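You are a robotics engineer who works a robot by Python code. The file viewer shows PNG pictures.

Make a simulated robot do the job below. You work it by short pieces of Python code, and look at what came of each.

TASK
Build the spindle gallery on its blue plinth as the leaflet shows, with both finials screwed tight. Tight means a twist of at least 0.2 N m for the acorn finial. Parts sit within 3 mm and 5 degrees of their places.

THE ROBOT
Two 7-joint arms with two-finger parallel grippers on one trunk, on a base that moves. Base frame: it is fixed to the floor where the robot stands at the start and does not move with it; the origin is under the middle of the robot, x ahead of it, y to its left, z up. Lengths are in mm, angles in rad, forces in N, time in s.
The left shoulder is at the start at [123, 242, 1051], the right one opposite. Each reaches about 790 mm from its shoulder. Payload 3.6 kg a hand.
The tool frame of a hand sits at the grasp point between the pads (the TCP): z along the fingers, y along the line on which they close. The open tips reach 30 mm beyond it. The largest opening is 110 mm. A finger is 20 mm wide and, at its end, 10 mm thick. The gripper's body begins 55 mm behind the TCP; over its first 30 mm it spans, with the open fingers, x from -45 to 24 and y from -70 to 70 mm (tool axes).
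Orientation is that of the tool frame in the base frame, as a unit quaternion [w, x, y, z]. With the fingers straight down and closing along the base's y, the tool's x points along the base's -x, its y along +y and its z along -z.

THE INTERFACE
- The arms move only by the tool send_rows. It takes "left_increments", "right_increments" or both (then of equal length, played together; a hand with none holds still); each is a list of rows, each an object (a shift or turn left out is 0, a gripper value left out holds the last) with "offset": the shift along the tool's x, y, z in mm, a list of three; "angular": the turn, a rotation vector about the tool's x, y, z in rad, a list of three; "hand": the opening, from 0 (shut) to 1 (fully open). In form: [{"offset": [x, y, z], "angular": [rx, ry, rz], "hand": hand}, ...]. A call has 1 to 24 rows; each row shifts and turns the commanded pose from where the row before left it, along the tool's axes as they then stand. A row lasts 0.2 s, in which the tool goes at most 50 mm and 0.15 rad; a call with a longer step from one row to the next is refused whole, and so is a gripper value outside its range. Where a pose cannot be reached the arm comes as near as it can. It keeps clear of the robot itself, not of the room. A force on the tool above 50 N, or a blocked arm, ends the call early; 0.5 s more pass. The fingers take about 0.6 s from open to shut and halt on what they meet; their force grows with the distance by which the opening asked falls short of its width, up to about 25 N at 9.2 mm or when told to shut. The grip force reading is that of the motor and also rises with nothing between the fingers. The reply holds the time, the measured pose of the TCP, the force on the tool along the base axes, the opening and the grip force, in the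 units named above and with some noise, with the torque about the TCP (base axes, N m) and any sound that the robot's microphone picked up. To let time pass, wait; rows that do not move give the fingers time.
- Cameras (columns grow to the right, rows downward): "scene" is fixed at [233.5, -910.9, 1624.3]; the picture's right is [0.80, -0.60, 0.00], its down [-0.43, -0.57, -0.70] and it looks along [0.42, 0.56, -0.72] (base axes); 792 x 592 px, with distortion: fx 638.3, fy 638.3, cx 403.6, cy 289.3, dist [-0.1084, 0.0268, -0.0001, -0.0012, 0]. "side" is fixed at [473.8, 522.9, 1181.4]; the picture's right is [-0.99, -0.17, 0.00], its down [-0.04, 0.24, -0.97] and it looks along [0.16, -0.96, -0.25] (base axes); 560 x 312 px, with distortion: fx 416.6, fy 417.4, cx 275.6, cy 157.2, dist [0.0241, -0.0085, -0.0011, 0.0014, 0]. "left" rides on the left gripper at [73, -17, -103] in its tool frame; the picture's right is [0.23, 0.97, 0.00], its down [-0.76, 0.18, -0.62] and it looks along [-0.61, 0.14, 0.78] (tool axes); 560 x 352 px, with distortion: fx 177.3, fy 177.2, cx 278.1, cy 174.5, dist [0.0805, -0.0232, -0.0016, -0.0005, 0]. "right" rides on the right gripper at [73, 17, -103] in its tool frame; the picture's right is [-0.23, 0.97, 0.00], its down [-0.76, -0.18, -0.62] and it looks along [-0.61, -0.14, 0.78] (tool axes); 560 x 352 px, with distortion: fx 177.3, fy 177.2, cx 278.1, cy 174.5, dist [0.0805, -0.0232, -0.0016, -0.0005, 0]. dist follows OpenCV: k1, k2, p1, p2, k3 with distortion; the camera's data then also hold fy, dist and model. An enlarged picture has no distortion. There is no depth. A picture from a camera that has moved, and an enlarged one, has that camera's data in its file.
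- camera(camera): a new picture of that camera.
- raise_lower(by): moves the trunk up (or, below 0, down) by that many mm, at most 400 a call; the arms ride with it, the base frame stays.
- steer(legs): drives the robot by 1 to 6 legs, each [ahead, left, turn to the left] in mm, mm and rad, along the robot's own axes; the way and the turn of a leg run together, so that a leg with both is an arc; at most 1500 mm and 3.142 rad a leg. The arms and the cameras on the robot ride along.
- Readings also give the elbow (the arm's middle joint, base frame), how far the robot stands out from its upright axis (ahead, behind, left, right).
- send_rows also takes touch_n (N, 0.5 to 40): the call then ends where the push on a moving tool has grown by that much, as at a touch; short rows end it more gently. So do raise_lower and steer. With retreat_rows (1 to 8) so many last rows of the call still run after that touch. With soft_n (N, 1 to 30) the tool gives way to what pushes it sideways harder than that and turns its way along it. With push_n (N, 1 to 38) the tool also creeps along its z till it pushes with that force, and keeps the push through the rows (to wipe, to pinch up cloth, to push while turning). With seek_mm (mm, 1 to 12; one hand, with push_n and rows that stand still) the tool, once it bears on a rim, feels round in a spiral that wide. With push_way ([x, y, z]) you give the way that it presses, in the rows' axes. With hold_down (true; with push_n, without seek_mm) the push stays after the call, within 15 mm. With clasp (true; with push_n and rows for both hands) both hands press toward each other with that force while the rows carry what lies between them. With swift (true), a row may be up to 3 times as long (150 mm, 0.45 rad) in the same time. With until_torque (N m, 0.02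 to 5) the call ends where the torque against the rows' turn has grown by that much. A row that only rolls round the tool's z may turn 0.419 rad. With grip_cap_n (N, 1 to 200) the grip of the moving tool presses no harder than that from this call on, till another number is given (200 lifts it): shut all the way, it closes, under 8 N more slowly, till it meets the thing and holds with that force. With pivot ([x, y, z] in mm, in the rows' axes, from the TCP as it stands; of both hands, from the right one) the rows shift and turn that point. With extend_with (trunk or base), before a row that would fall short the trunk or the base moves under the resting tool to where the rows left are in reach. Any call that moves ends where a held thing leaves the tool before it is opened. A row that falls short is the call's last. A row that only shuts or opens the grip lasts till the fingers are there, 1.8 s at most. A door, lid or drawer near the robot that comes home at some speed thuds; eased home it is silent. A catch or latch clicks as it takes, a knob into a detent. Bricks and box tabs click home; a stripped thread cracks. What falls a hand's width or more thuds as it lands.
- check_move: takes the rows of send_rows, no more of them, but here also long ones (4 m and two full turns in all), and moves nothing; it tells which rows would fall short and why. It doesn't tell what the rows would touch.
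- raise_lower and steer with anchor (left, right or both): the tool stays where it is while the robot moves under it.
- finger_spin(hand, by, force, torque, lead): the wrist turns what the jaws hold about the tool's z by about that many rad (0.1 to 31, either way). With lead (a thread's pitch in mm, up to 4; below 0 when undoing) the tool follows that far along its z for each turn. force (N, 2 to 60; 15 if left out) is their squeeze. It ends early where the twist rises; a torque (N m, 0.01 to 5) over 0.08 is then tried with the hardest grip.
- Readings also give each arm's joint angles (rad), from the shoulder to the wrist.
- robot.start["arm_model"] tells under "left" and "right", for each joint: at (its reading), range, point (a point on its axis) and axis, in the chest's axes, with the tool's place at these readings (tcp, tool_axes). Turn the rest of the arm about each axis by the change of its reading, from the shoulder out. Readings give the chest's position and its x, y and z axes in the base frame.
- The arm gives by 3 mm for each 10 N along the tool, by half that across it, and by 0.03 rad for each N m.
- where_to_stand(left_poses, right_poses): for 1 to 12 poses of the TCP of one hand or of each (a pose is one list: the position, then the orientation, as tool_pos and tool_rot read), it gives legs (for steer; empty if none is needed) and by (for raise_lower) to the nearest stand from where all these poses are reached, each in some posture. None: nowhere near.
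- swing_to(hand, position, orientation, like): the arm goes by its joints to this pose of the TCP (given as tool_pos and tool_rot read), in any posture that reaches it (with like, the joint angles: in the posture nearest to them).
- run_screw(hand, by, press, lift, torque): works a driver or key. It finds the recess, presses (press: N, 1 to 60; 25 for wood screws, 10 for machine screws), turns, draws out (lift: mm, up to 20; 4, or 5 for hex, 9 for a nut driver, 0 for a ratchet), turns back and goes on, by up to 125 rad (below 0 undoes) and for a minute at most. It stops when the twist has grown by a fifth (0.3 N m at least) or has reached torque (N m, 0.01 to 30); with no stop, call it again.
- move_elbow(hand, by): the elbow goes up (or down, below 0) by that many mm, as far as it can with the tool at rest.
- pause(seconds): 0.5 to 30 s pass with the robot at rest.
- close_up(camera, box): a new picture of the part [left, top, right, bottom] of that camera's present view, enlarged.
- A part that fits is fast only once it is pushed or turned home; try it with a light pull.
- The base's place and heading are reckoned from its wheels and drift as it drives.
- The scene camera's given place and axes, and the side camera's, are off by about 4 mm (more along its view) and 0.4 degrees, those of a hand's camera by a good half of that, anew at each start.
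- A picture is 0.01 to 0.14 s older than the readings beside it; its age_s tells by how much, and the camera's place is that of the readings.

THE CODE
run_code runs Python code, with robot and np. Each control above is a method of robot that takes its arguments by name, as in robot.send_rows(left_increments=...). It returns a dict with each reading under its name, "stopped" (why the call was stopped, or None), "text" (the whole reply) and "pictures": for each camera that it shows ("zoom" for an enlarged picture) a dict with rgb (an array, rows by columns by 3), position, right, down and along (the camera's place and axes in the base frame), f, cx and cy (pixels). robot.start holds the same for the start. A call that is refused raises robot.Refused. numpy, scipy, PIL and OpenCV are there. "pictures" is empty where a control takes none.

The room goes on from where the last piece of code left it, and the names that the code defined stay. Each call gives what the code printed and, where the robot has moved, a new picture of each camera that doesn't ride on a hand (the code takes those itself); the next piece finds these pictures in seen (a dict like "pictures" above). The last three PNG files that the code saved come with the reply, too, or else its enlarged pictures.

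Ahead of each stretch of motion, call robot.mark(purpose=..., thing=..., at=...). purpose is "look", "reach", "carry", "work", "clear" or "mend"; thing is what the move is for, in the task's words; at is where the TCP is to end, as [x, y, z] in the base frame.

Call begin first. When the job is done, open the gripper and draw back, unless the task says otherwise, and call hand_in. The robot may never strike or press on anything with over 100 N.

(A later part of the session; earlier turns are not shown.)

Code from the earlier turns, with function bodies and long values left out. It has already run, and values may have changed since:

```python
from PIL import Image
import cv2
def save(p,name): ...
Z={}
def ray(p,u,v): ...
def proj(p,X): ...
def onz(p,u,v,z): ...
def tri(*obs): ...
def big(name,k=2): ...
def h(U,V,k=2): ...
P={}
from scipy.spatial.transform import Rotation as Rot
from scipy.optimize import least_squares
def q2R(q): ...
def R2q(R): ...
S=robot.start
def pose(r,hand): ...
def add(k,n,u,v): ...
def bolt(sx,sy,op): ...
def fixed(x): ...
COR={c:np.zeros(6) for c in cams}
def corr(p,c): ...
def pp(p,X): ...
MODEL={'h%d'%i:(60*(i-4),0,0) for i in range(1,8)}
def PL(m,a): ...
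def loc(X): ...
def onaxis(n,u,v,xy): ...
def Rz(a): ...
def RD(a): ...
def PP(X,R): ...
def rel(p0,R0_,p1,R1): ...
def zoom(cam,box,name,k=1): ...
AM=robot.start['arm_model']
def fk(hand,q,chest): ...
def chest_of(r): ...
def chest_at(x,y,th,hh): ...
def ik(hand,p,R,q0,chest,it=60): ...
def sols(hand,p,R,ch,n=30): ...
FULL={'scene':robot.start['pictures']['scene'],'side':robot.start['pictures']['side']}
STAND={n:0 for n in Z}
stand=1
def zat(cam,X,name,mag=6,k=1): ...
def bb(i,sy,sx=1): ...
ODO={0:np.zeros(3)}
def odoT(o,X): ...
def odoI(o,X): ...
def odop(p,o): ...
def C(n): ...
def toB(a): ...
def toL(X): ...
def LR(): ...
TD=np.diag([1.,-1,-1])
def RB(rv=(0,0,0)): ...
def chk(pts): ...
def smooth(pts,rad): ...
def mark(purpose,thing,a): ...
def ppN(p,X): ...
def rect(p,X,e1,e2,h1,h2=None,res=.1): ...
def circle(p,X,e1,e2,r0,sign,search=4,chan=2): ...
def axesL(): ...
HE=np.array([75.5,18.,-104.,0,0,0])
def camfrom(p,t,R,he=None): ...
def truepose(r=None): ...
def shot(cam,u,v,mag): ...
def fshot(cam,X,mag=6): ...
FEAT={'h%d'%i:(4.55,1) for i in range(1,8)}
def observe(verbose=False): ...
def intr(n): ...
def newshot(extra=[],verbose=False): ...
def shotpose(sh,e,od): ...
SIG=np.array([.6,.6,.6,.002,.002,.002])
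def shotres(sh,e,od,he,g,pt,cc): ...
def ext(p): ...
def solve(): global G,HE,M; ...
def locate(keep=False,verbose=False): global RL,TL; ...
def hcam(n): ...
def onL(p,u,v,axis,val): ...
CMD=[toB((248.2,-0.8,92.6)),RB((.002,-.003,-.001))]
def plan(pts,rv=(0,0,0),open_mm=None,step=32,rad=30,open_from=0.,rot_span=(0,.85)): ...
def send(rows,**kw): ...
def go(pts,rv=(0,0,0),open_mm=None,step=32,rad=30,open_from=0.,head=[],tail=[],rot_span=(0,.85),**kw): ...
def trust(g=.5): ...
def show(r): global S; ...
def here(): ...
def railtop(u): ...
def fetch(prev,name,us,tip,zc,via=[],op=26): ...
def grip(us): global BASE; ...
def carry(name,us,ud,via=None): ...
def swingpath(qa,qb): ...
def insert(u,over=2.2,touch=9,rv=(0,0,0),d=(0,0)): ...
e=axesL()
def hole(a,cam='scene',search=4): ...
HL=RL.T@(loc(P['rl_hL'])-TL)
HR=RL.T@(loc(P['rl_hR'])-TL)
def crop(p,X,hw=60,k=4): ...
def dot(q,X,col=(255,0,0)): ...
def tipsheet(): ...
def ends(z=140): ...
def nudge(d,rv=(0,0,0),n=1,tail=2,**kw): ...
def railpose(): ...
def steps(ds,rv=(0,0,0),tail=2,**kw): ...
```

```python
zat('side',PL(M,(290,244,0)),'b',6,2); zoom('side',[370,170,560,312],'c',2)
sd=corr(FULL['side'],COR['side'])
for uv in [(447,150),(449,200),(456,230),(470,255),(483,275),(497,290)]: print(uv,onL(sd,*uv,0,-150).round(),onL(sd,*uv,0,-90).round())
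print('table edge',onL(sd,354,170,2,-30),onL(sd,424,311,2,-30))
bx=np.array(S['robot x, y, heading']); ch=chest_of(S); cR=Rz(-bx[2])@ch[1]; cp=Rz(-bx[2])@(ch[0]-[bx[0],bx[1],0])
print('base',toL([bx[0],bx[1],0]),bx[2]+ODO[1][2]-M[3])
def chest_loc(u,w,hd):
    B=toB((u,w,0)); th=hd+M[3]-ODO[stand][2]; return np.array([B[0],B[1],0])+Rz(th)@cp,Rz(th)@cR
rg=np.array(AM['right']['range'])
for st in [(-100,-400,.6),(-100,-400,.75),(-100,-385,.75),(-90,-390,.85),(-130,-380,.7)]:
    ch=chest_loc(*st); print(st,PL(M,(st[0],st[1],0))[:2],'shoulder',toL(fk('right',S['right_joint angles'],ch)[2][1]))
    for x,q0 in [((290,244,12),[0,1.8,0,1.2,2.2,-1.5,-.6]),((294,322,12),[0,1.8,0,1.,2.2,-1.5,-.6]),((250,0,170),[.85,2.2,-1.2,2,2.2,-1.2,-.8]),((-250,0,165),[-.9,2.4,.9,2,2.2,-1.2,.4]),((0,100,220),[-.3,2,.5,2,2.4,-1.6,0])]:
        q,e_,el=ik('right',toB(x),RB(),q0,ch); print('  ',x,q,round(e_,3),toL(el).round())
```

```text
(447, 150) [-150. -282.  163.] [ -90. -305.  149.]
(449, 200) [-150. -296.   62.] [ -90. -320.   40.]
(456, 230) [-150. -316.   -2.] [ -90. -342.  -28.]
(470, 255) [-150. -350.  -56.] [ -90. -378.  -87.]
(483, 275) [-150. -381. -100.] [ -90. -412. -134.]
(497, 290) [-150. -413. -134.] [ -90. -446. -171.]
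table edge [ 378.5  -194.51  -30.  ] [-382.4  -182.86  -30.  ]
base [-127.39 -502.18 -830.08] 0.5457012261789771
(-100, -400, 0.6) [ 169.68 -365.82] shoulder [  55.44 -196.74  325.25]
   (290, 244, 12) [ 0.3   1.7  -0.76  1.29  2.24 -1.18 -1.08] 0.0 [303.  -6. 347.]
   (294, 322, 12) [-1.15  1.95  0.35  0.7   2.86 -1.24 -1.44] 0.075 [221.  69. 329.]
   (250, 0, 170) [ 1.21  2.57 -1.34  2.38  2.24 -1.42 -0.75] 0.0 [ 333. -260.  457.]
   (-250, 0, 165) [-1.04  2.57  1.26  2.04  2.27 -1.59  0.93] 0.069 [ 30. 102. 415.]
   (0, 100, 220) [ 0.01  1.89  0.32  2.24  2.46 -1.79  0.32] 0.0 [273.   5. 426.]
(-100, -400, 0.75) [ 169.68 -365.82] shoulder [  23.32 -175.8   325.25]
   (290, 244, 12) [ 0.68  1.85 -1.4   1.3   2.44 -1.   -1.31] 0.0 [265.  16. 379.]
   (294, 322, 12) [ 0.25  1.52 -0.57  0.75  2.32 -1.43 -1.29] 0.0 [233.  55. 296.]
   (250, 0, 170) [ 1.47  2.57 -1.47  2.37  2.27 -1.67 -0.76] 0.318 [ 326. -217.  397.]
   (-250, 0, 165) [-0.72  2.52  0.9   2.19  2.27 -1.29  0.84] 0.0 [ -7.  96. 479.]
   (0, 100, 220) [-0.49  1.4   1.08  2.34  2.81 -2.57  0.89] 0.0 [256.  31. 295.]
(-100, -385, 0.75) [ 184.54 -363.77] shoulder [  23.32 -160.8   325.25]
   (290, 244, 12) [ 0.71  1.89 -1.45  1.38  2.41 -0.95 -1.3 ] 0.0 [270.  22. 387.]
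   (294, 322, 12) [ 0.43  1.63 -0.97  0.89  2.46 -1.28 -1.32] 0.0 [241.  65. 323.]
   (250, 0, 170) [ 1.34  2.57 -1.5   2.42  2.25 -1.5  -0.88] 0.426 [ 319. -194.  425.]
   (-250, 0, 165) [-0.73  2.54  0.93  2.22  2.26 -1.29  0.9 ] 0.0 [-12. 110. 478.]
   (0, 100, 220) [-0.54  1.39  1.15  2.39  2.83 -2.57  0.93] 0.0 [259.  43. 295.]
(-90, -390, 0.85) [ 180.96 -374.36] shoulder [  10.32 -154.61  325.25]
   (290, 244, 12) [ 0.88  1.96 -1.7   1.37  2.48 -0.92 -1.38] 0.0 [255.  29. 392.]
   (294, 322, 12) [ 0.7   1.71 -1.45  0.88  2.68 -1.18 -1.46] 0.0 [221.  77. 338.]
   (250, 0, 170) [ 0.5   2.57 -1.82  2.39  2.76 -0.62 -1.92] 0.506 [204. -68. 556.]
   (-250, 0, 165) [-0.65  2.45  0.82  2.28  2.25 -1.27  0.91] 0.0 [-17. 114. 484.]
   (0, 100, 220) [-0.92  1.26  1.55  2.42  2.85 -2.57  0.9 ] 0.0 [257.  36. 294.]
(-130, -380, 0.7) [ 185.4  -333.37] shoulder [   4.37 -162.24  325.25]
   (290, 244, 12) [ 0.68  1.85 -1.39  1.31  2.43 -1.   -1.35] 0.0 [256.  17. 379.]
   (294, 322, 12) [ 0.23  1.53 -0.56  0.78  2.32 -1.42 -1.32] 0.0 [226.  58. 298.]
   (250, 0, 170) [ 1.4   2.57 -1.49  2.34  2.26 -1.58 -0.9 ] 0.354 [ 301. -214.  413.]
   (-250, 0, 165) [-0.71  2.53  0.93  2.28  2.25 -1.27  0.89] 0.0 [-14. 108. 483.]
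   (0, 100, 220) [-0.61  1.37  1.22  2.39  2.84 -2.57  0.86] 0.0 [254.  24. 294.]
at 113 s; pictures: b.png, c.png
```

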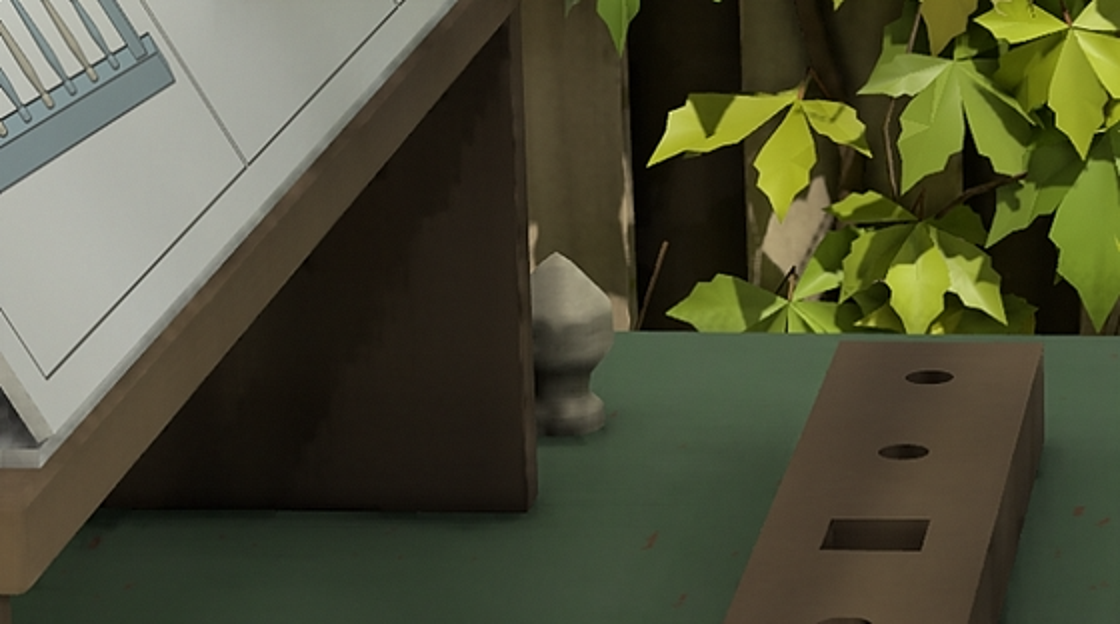

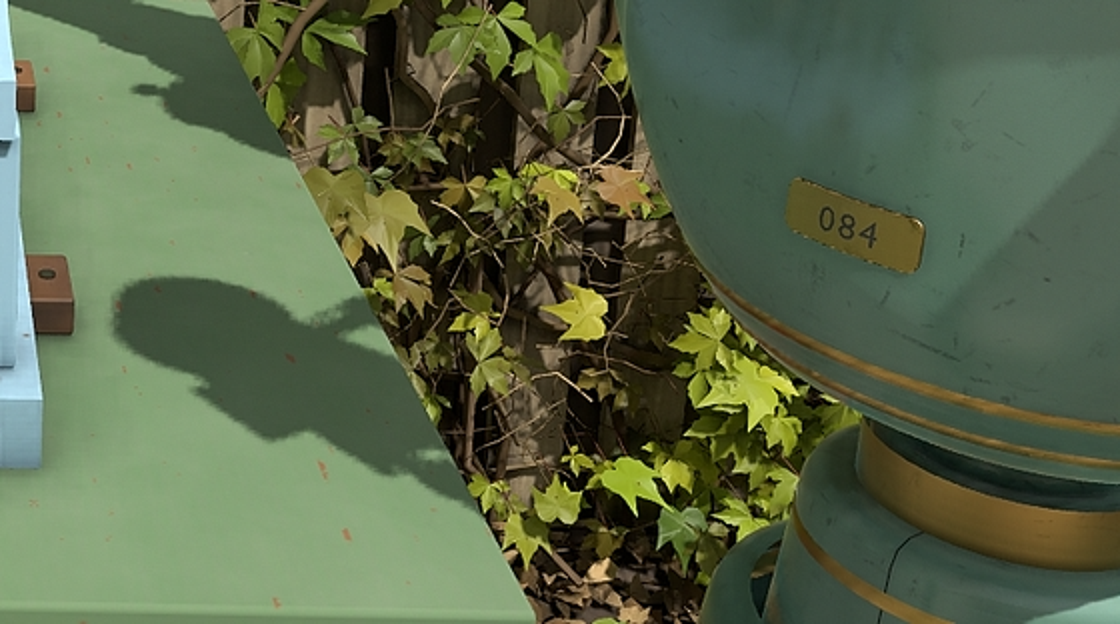

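```python
print('finial apex',onL(C('b'),*h(556,252),0,290),'band',onL(C('b'),*h(611,303),0,290),onL(C('b'),*h(613,340),0,290))
for u in(-248,-186,-62,0,62,186,248):
    k='k%d'%u; MODEL[k]=(u,145,-4); P[k]=PL(M,MODEL[k]); print(k,circle(fshot('scene',P[k]),P[k],e[0],e[1],5.2,1,3,0))
CMD[1]=RB((0,-.005,-.002))
p=here(); rows=plan([(p[0],p[1],245),(290,120,205)],step=38,rad=25)
c=robot.check_move(right_increments=rows)['text']; print(c)
if 'every' in c:
    mark('clear','top rail',(p[0],p[1],245)); send([{'hand':48/110}])
    mark('reach','acorn finial',(290,244,12)); send(rows)
    hd=.5457; d=np.array([17,62.]); ahead=d@[-np.sin(hd),np.cos(hd)]; left=d@[-np.cos(hd),-np.sin(hd)]
    r=show(robot.steer(legs=[[float(ahead),float(left),0.]])); print(r['robot x, y, heading'])
    stand=2; ODO[2]=ODO[1].copy(); CMD[:]=pose(S,'right')
    zoom('right',[130,0,430,190],'r9',2); STAND['r9']=2; ob=observe(True)
    zat('scene',PL(M,(-60,0,90)),'a',2.2)
```

```text
finial apex [290.   244.47  16.  ] band [290.   230.77   2.59] [290.   230.57  -7.28]
k-248 (array([ 2.52, -1.52]), np.float64(5.141705647218256), 0.44052738657275986, 0.07758988385492406)
k-186 (array([-0.36,  2.05]), np.float64(5.384702666351196), 0.5993864728751972, 0.0871999459593622)
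k-62 (array([-1.3 ,  2.38]), np.float64(5.052123389723262), 0.4888077015201916, 0.015352029498513919)
k0 (array([0.44, 1.55]), np.float64(5.142899748451421), 0.4729590864222087, 0.10274454692454736)
k62 (array([ 3.21, -0.38]), np.float64(5.32025097445466), 0.47611509508124905, -0.03777686165995768)
k186 (array([ 0.6 , -0.87]), np.float64(5.168901095044461), 0.4504604461487404, 0.36085983753291523)
k248 (array([-0.04, -0.68]), np.float64(5.522502558375495), 0.44218861276944, 0.40310980187965806)
every row is in reach
t 113.7 stop: None | loc [ -2.1   -0.26 182.32] rot [-0.4 -5.6 -2.6] F [ 0.14  0.11 -0.44] T [0.   0.01 0.01] open 48.1 0.0 q [-0.27  1.78  0.51  2.24  2.33 -1.82  0.31]
t 116.7 stop: None | loc [289.23 120.22 206.52] rot [-2.6  3.   0.2] F [-0.51 -0.63 -0.3 ] T [0.01 0.01 0.  ] open 48.1 0.1 q [-0.4   1.4   1.01  1.38  2.37 -2.57 -0.36]
t 118.2 stop: None | loc [307.62 182.1  205.92] rot [-0.2 -2.8 -2.6] F [ 0.58 -0.19 -0.5 ] T [-0.02  0.02  0.01] open 48.1 0.0 q [-0.4   1.4   1.02  1.38  2.36 -2.57 -0.36]
[127.6, -356.2, 0.702]
h6 [-4.05 -0.87] 4.94 0.51 0.14 False
h7 [-3.58 -2.33] 5.12 0.44 0.23 False
nailRf [ 0.75 -0.62] 4.06 0.1 0.73 True
nailRn [ 0.51 -1.18] 3.94 0.46 0.2 False
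side 0 1 [-1.02 -0.06] 2.37 0.08 0.72 True
side 0 -1 [-1.02 -0.14] 2.38 0.08 0.71 True
side 1 1 [-1.03  0.02] 2.33 0.15 0.74 True
side 1 -1 [-1.03 -0.15] 2.4 0.04 0.72 True
scene 0 1 [ 0.15 -0.81] 2.39 0.36 0.02 False
scene 0 -1 [-2.6  -2.22] 2.38 0.44 0.21 False
scene 1 1 [-1.83  0.95] 2.35 0.45 0.02 False
scene 1 -1 [ 2.75 -2.19] 2.28 0.32 0.13 False
at 118 s; pictures: scene, side, r9.png, a.png
```

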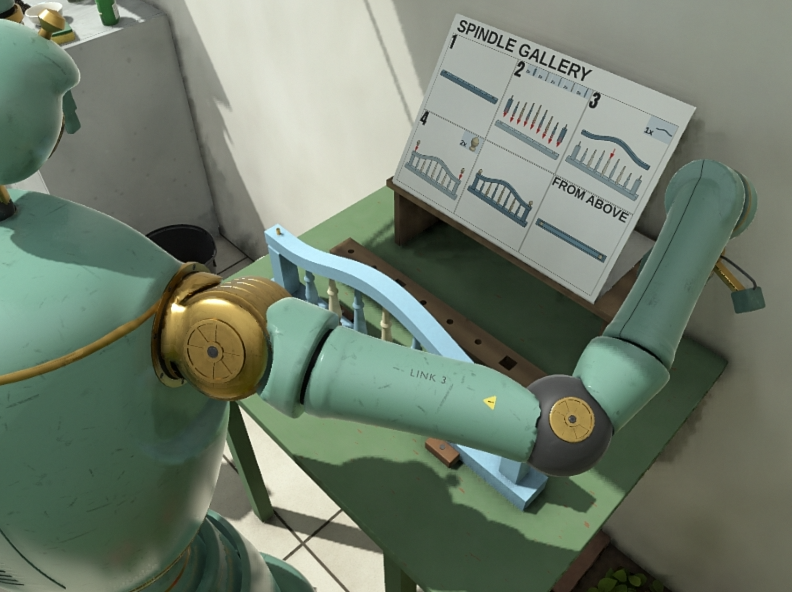

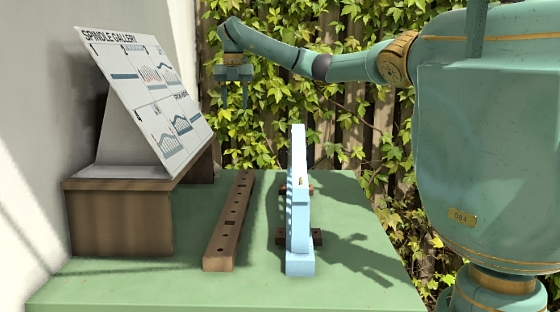

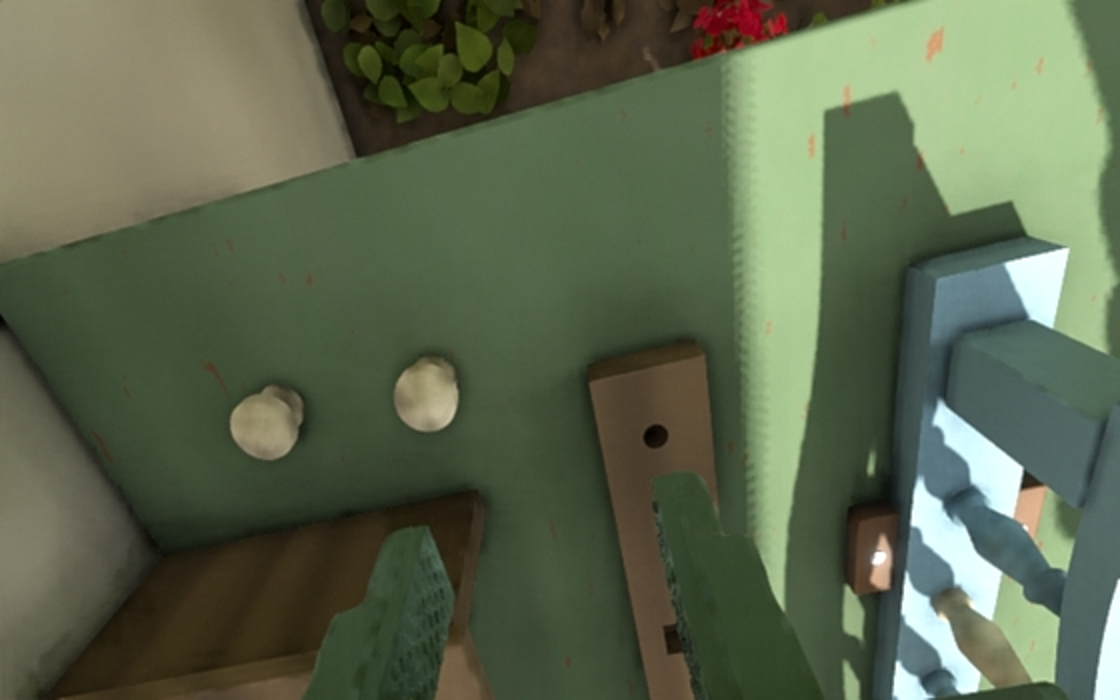

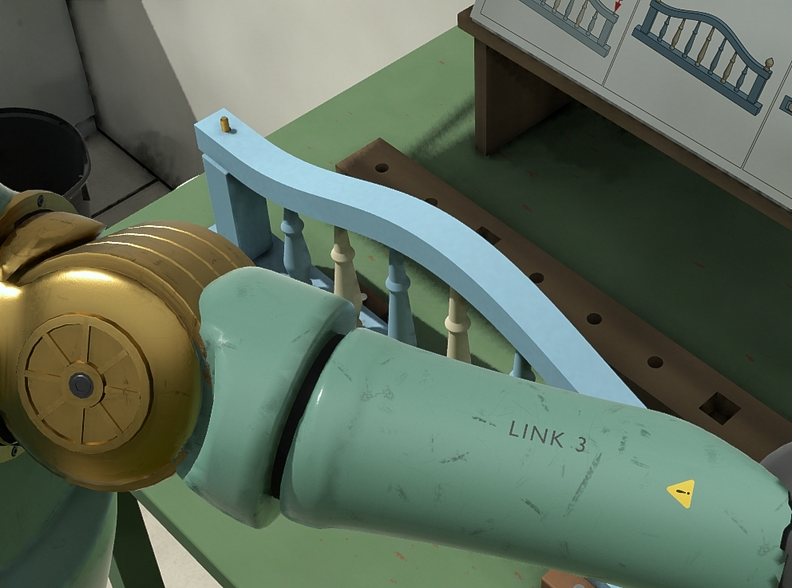

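```python
def refit_odo(extra=[],sig=(4,4,.008)):
    sh=newshot(extra); cc={c:ext(corr(FULL[c],COR[c])) for c in FULL}; o0=ODO[stand].copy()
    s=least_squares(lambda x:shotres(sh,x[:6],x[6:],HE,G,P.get,cc)+list((x[6:]-o0)/sig),np.r_[np.zeros(6),o0],x_scale=np.r_[SIG,1,1,.002])
    ODO[stand]=s.x[6:]; print('odo',o0*[1,1,1e3],'->',s.x[6:]*[1,1,1e3],'res',np.abs(s.fun).max().round(1))
    t,R=shotpose(sh,s.x[:6],ODO[stand]); S['right_tool_pos']=list(odoI(ODO[stand],t)); S['right_tool_rot']=R2q(Rz(-ODO[stand][2])@R); CMD[:]=pose(S,'right'); print(here(),Rot.from_matrix(axesL()@R@TD).as_rotvec()*1000)
def man(n,d): return [('w',k,intr(n),np.array(h(*uv)),.5) for k,uv in d.items()]
refit_odo(man('r9',{'k248':(656,436),'pl_R_near':(1068,248),'pl_R_far':(936,280)}))
hc=hcam('r9')
print('f1',onL(hc,*h(426.5,396),2,-3),'f2',onL(hc,*h(264.5,425.5),2,-3),'board edge',onL(hc,*h(75,697),2,122.5),onL(hc,*h(310,664),2,122.5))
print('elbow',toL(S['right_elbow']))
chk([(305,244,130),(305,244,30),(290,244,12),(305,244,40),(305,200,200),(250,0,200),(250,0,166)])
```

```text
odo [ -0.6  -15.24 -21.31] -> [ -0.15 -14.67 -20.25] res 1.0
[306.92 182.95 206.05] [-0.33 -2.58 -1.52]
f1 [291.14 243.94  -3.  ] f2 [295.22 322.09  -3.  ] board edge [251.32 377.33 122.5 ] [246.39 284.98 122.5 ]
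elbow [321.67 -90.65 294.92]
every row is in reach
at 118 s; pictures: scene, side, 613_zoom.png, 614_zoom.png, 615_zoom.png
```

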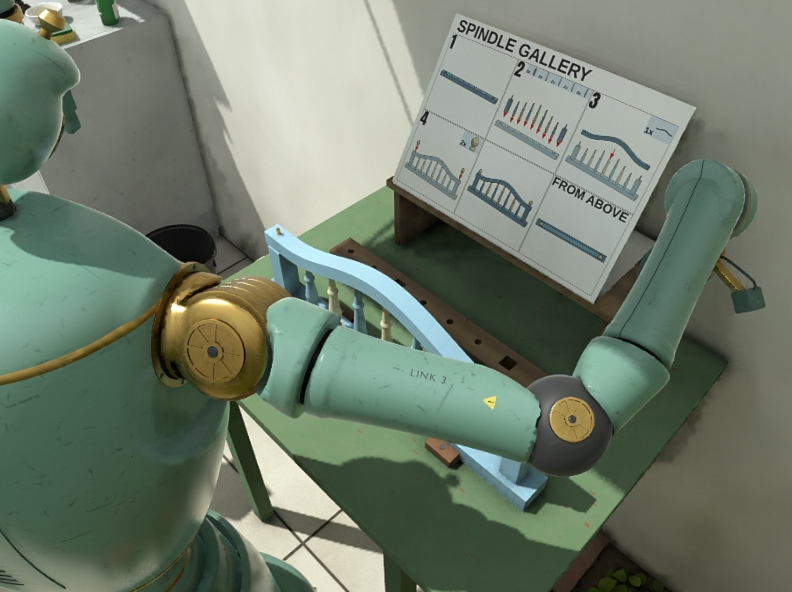

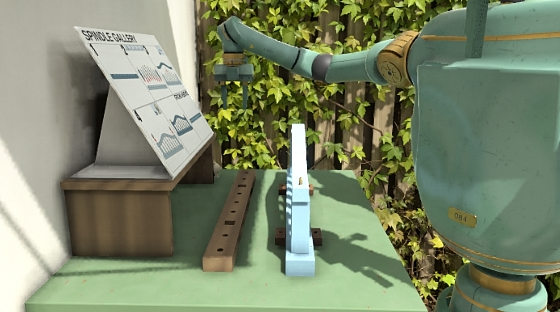

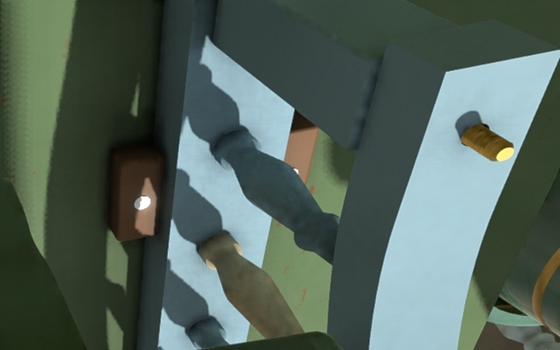

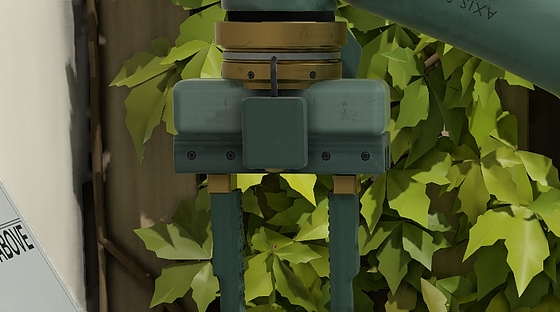

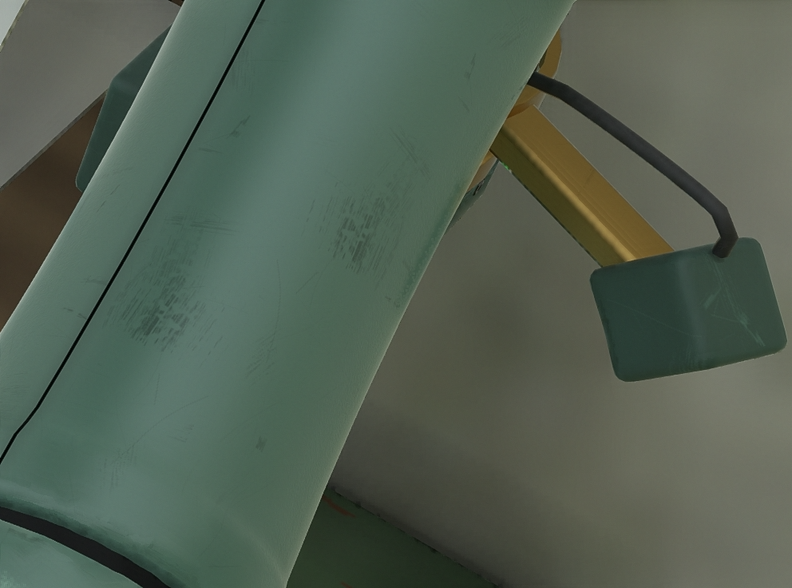

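```python
mark('reach','acorn finial',(290.6,244.2,12))
r=show(robot.move_elbow(hand='right',by=110)); print('elbow',toL(S['right_elbow']))
CMD[:]=pose(S,'right')
go([(303,244.2,150),(303,244.2,58)],step=32,rad=35,tail=[{}]); print('elbow',toL(S['right_elbow']))
FEAT['k248']=(5.2,1);FEAT['k186']=(5.2,1)
locate(verbose=True); zoom('right',[130,20,430,210],'c',2)
```

```text
t 119.4 stop: None | loc [304.94 181.83 205.52] rot [ 1.3 -1.5 -1.5] F [0.39 0.55 0.6 ] T [-0.03 -0.02  0.  ] open 48.1 0.0 q [-0.93  1.43  1.42  1.38  2.33 -2.37 -0.49]
{'right hand out of reach, approached as far as the arm can': 'row 1'}
elbow [331.22 -98.14 316.22]
t 121.2 stop: None | loc [301.2  244.49  58.72] rot [-0.2 -2.8 -1.5] F [-1.14  0.48 -0.2 ] T [0.02 0.03 0.03] open 48.1 0.0 q [-0.9   1.73  0.61  1.    2.32 -1.45 -1.12]
elbow [280.1  -30.39 338.12]
k248 [-1.01 -0.92] 5.55 0.36 0.46 False
side 0 1 [-1.03 -0.25] 2.33 0.06 0.75 True
side 0 -1 [2.6  1.41] 2.26 0.38 0.02 False
side 1 1 [-1.   -0.21] 2.37 0.07 0.75 True
side 1 -1 [ 2.12 -1.75] 2.61 0.34 0.02 False
scene 0 1 [ 0.05 -1.91] 2.42 0.44 0.21 False
scene 0 -1 [-2.27 -2.18] 2.69 0.5 0.29 False
scene 1 1 [-2.02 -2.05] 2.17 0.42 0.2 False
scene 1 -1 [-2.09 -0.88] 2.15 0.47 0.09 False
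seen at [301.15 245.34  58.94] rot [-0.7 -2.8 -1.7] ['si', 'si'] maxres 1.4
at 121 s; pictures: scene, side, c.png
```

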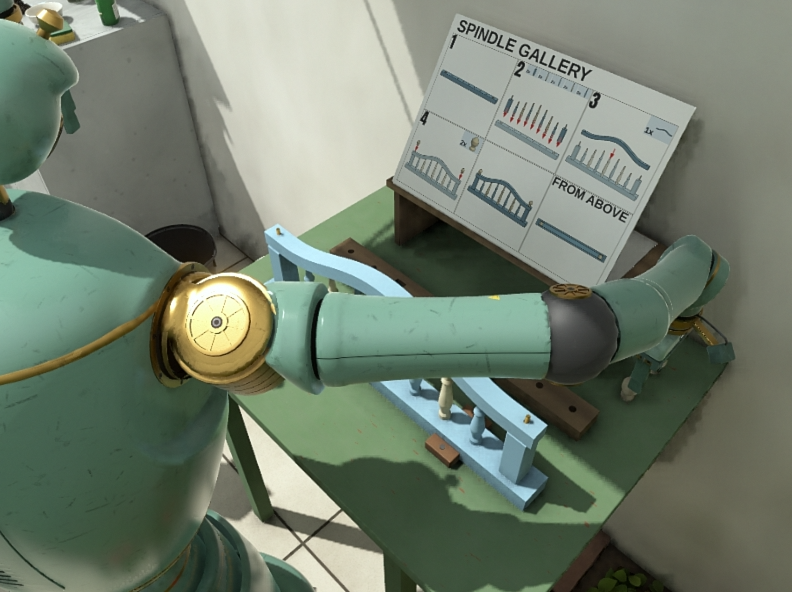

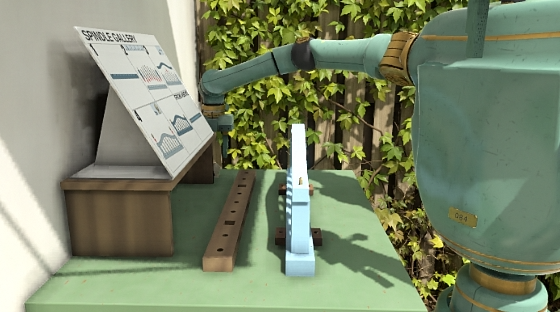

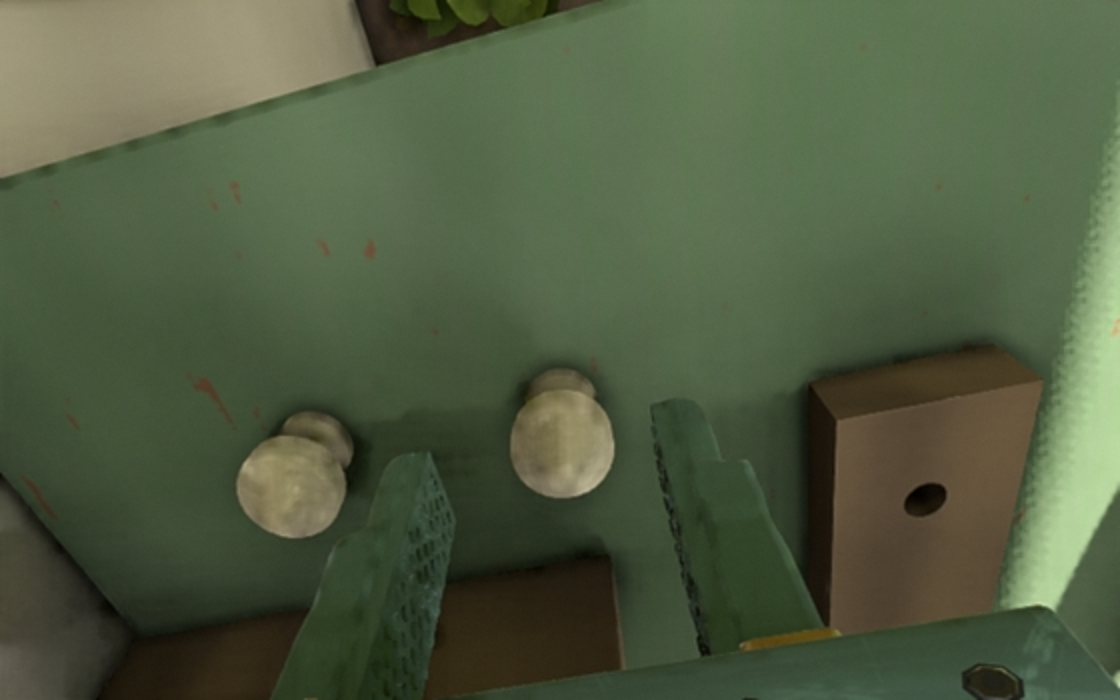

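```python
FEAT.pop('k248');FEAT.pop('k186')
hc=hcam('c'); f=onL(hc,*h(562,444.5),2,-2.5); print('f1',f,'f2',onL(hc,*h(291.5,487),2,-2.5),'hole',onL(hc,*h(925.5,499.5),2,-4))
trust(.7); g=np.array([(f[0]+290.2)/2,(f[1]+244.4)/2,12])
go([(g[0],g[1],42),g],step=18,rad=10,tail=[{}]); locate()
zoom('right',[220,75,340,150],'c0',2); zat('side',PL(M,(290,244,0)),'b',6,2); zat('scene',PL(M,(290,244,0)),'a',6)
```

```text
f1 [288.81 244.27  -2.5 ] f2 [293.07 322.46  -2.5 ] hole [246.32 144.73  -4.  ]
  seen-cmd [-1.85  1.14  0.94] [-0.7 -2.8 -1.7]
t 122.4 stop: None | loc [291.18 241.93  12.12] rot [-0.2 -2.8 -1.5] F [-0.21 -0.07  0.4 ] T [-0.01  0.01  0.01] open 48.1 0.1 q [-1.08  1.79  0.58  0.99  2.39 -1.25 -1.21]
seen at [291.26 242.45  12.92] rot [-0.8 -2.6 -1.6] ['si', 'si'] maxres 1.3
at 122 s; pictures: scene, side, c0.png, b.png, a.png
```

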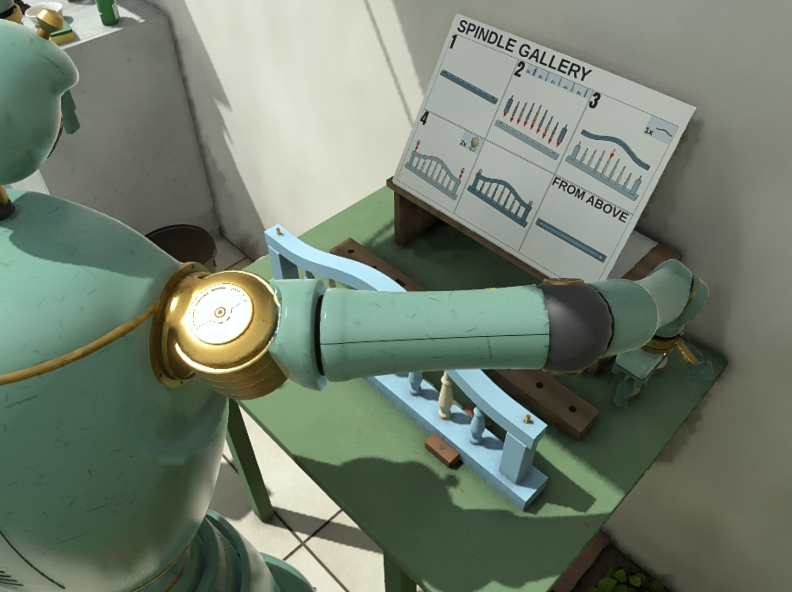

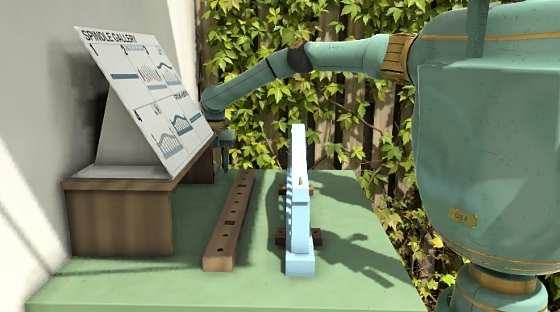

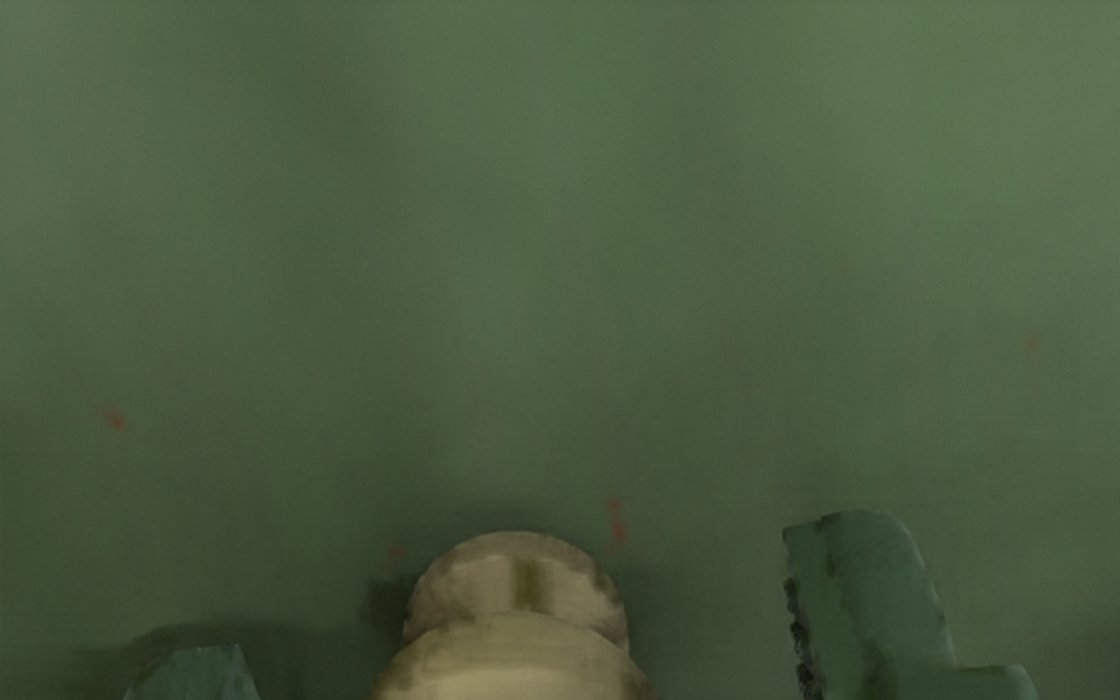

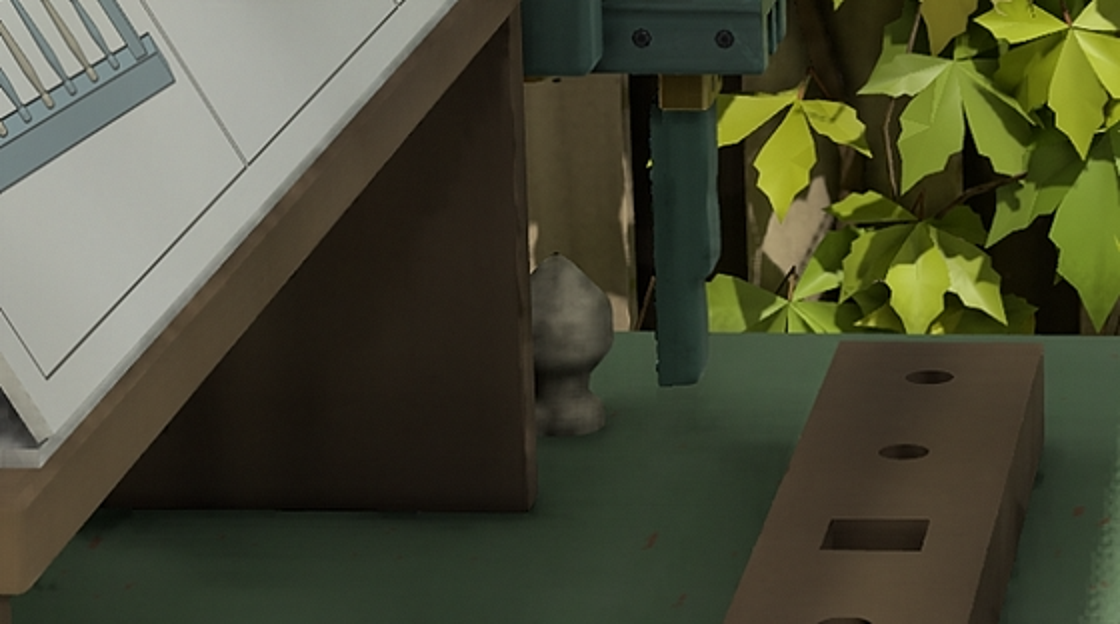

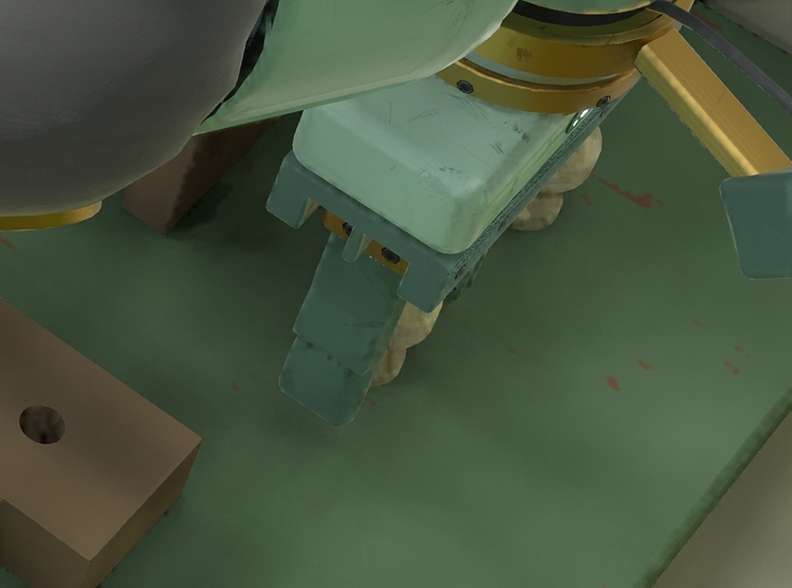

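```python
def toolcam(n): return camfrom(Z[n],np.zeros(3),np.eye(3))
def ontool(n,U,V,z): return onz(toolcam(n),*h(U,V),z)
def fitc(pts):
    p=np.array(pts)[:,:2]; s=np.linalg.lstsq(np.c_[2*p,np.ones(len(p))],(p**2).sum(1),rcond=None)[0]; return s[:2],np.sqrt(s[2]+s[:2]@s[:2])
print([ontool('c0',*uv,42.9) for uv in[(520,531),(430,563),(600,567)]],fitc([ontool('c0',*uv,42.9) for uv in[(520,531),(430,563),(600,567),(408,603),(622,603),(470,538),(565,541)]]))
def finial_view(x,y,zb,name='c'):
    zoom('right',[228,120,328,183],name,0); p=toolcam(name); im=cv2.resize(Z[name]['rgb'],None,fx=2,fy=2,interpolation=cv2.INTER_CUBIC)
    th=np.linspace(0,2*np.pi,36,endpoint=False)
    for hh,r_ in((0,10.8),(22.7,13.9),(32.6,13.5),(46,.1)):
        for u,v in ppN(p,np.c_[x+r_*np.cos(th),y+r_*np.sin(th),np.full(36,zb-hh)]): cv2.circle(im,(int(round(2*u+.5)),int(round(2*v+.5))),1,(255,0,0),-1)
    Image.fromarray(im).save(name+'.png')
finial_view(0,0,42.9)
```

```text
[array([ 8.2 ,  1.06, 42.9 ]), array([ 6.92, -8.12, 42.9 ]), array([ 2.84,  7.69, 42.9 ])] (array([-2.27, -1.97]), np.float64(10.963719430165034))
at 122 s; pictures: c.png
```

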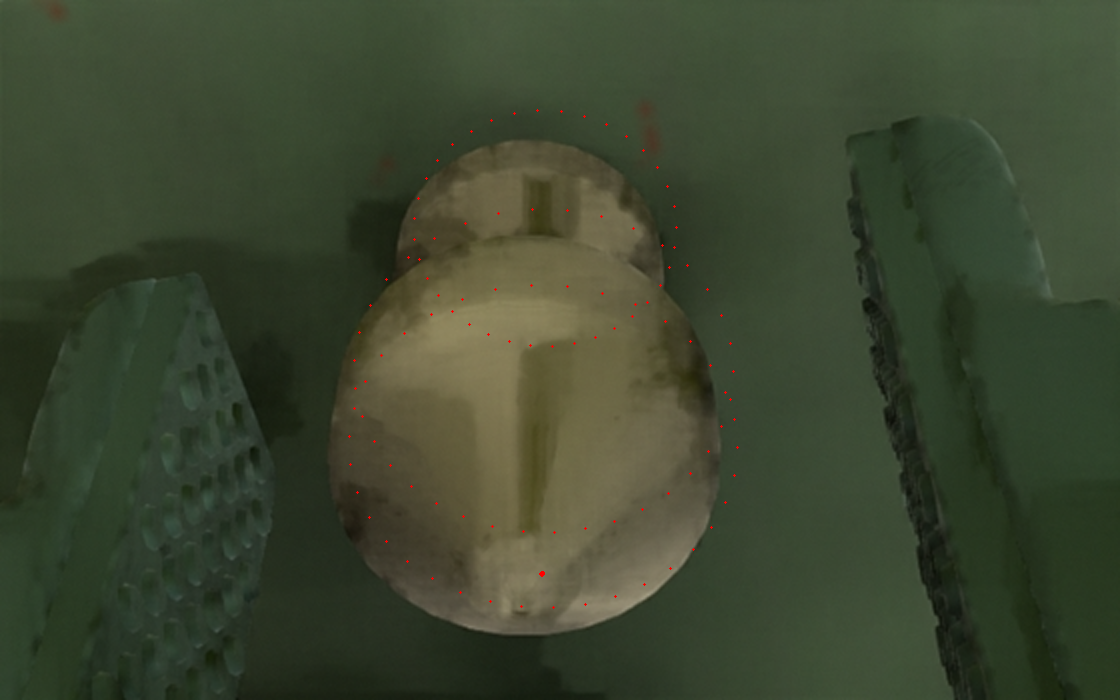

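```python
R1=CMD[1]; rows=[rel(CMD[0],R1,CMD[0]+LR()@[-1.9,1.8,-.5],R1),{},{'hand':0},{},{}]
send(rows); locate(); finial_view(0,0,TL[2]+30)
```

```text
t 123.9 stop: None | loc [288.52 244.98  11.42] rot [-0.2 -2.8 -1.5] F [0.34 0.03 0.03] T [0.01 0.02 0.03] open 25.9 25.1 q [-1.1   1.8   0.58  0.97  2.41 -1.25 -1.22]
seen at [288.68 245.1   12.36] rot [-0.6 -2.5 -1.5] ['si', 'si'] maxres 1.6
at 124 s; pictures: scene, side, c.png
```

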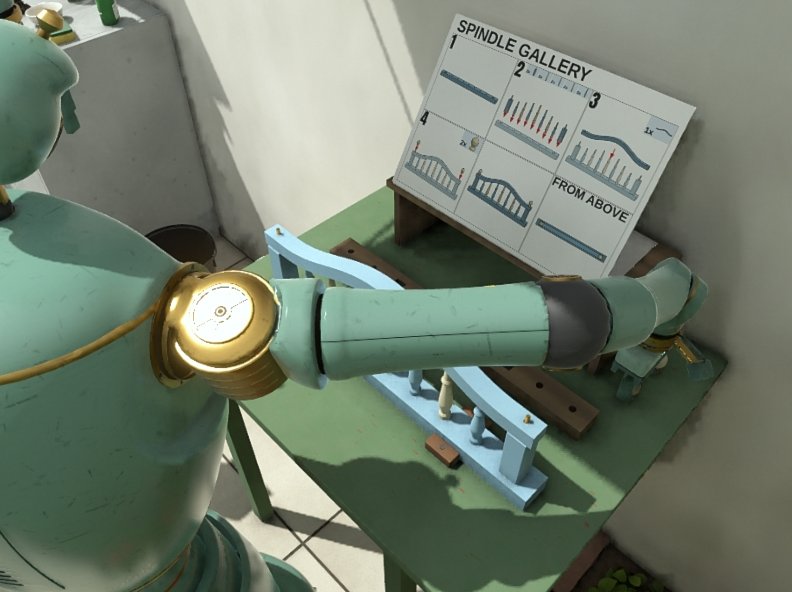

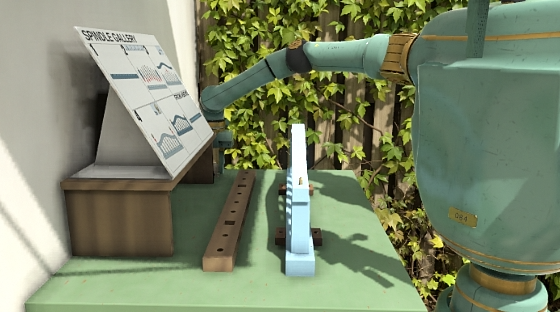

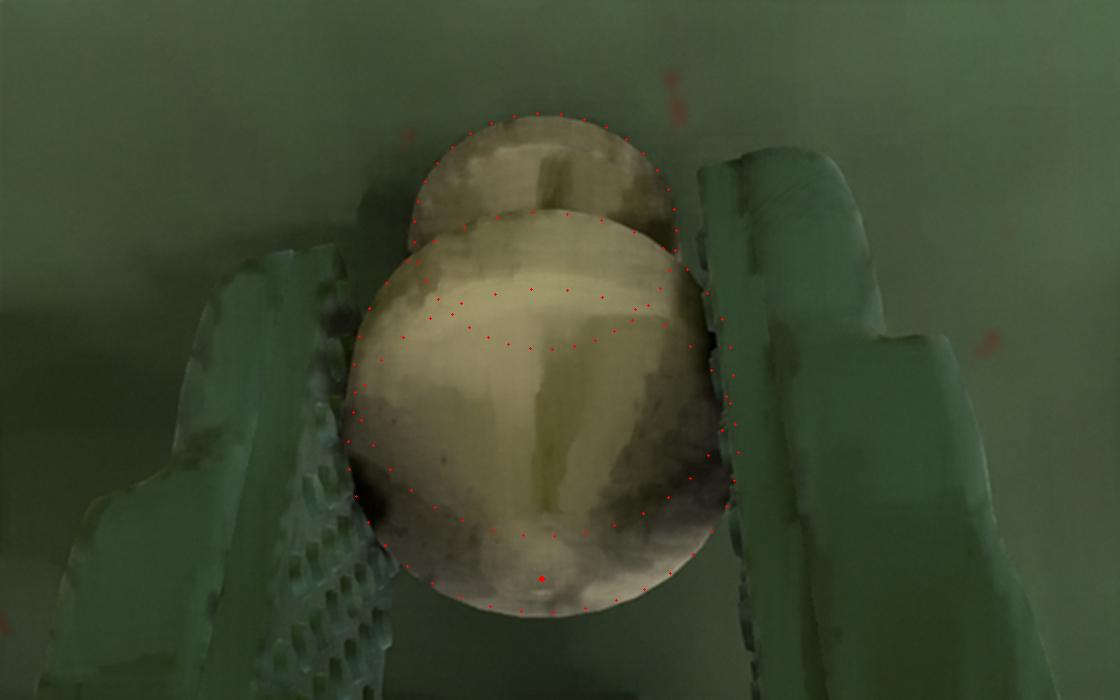

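```python
trust(.5); ZB=42.4; YAW=(0,0,np.pi/2)
mark('carry','acorn finial',(249.7,-.2,176))
rows=plan([(290,244,26),(306,222,55),(296,120,205),(249.7,-.2,205),(249.7,-.2,185)],rv=YAW,step=30,rad=[6,15,50,12],rot_span=(.2,.97))
print(len(rows),max(np.linalg.norm(r['angular']) for r in rows))
c=robot.check_move(right_increments=rows)['text']; print(c)
if 'every' in c and max(np.linalg.norm(r['angular']) for r in rows)<.15:
    send(rows+[{}]); print(S["right joints allow a turn about the tool's z of"],toL(S['right_elbow'])); locate()
    zat('scene',PL(M,(250,0,140)),'a',6); zat('side',PL(M,(250,0,140)),'b',6,2); zoom('right',[190,75,370,188],'c',2)
```

```text
seen-cmd [ 1.07 -1.04  0.86] [-0.6 -2.5 -1.5]
19 0.13955632232762608
every row is in reach
t 128.1 stop: None | loc [251.86   0.31 184.92] rot [   6.5    2.6 1573.7] F [ 0.31  0.05 -0.6 ] T [0.01 0.01 0.  ] open 25.9 25.1 q [-1.    0.91  1.58  2.23  2.62 -2.58 -1.56]
[4.712, -1.571] [ 361.53 -245.4   262.42]
seen at [252.29   0.79 184.72] rot [   6.4    1.1 1573.2] ['nailLf', 'nailRf'] maxres 0.9
at 128 s; pictures: scene, side, a.png, b.png, c.png
```

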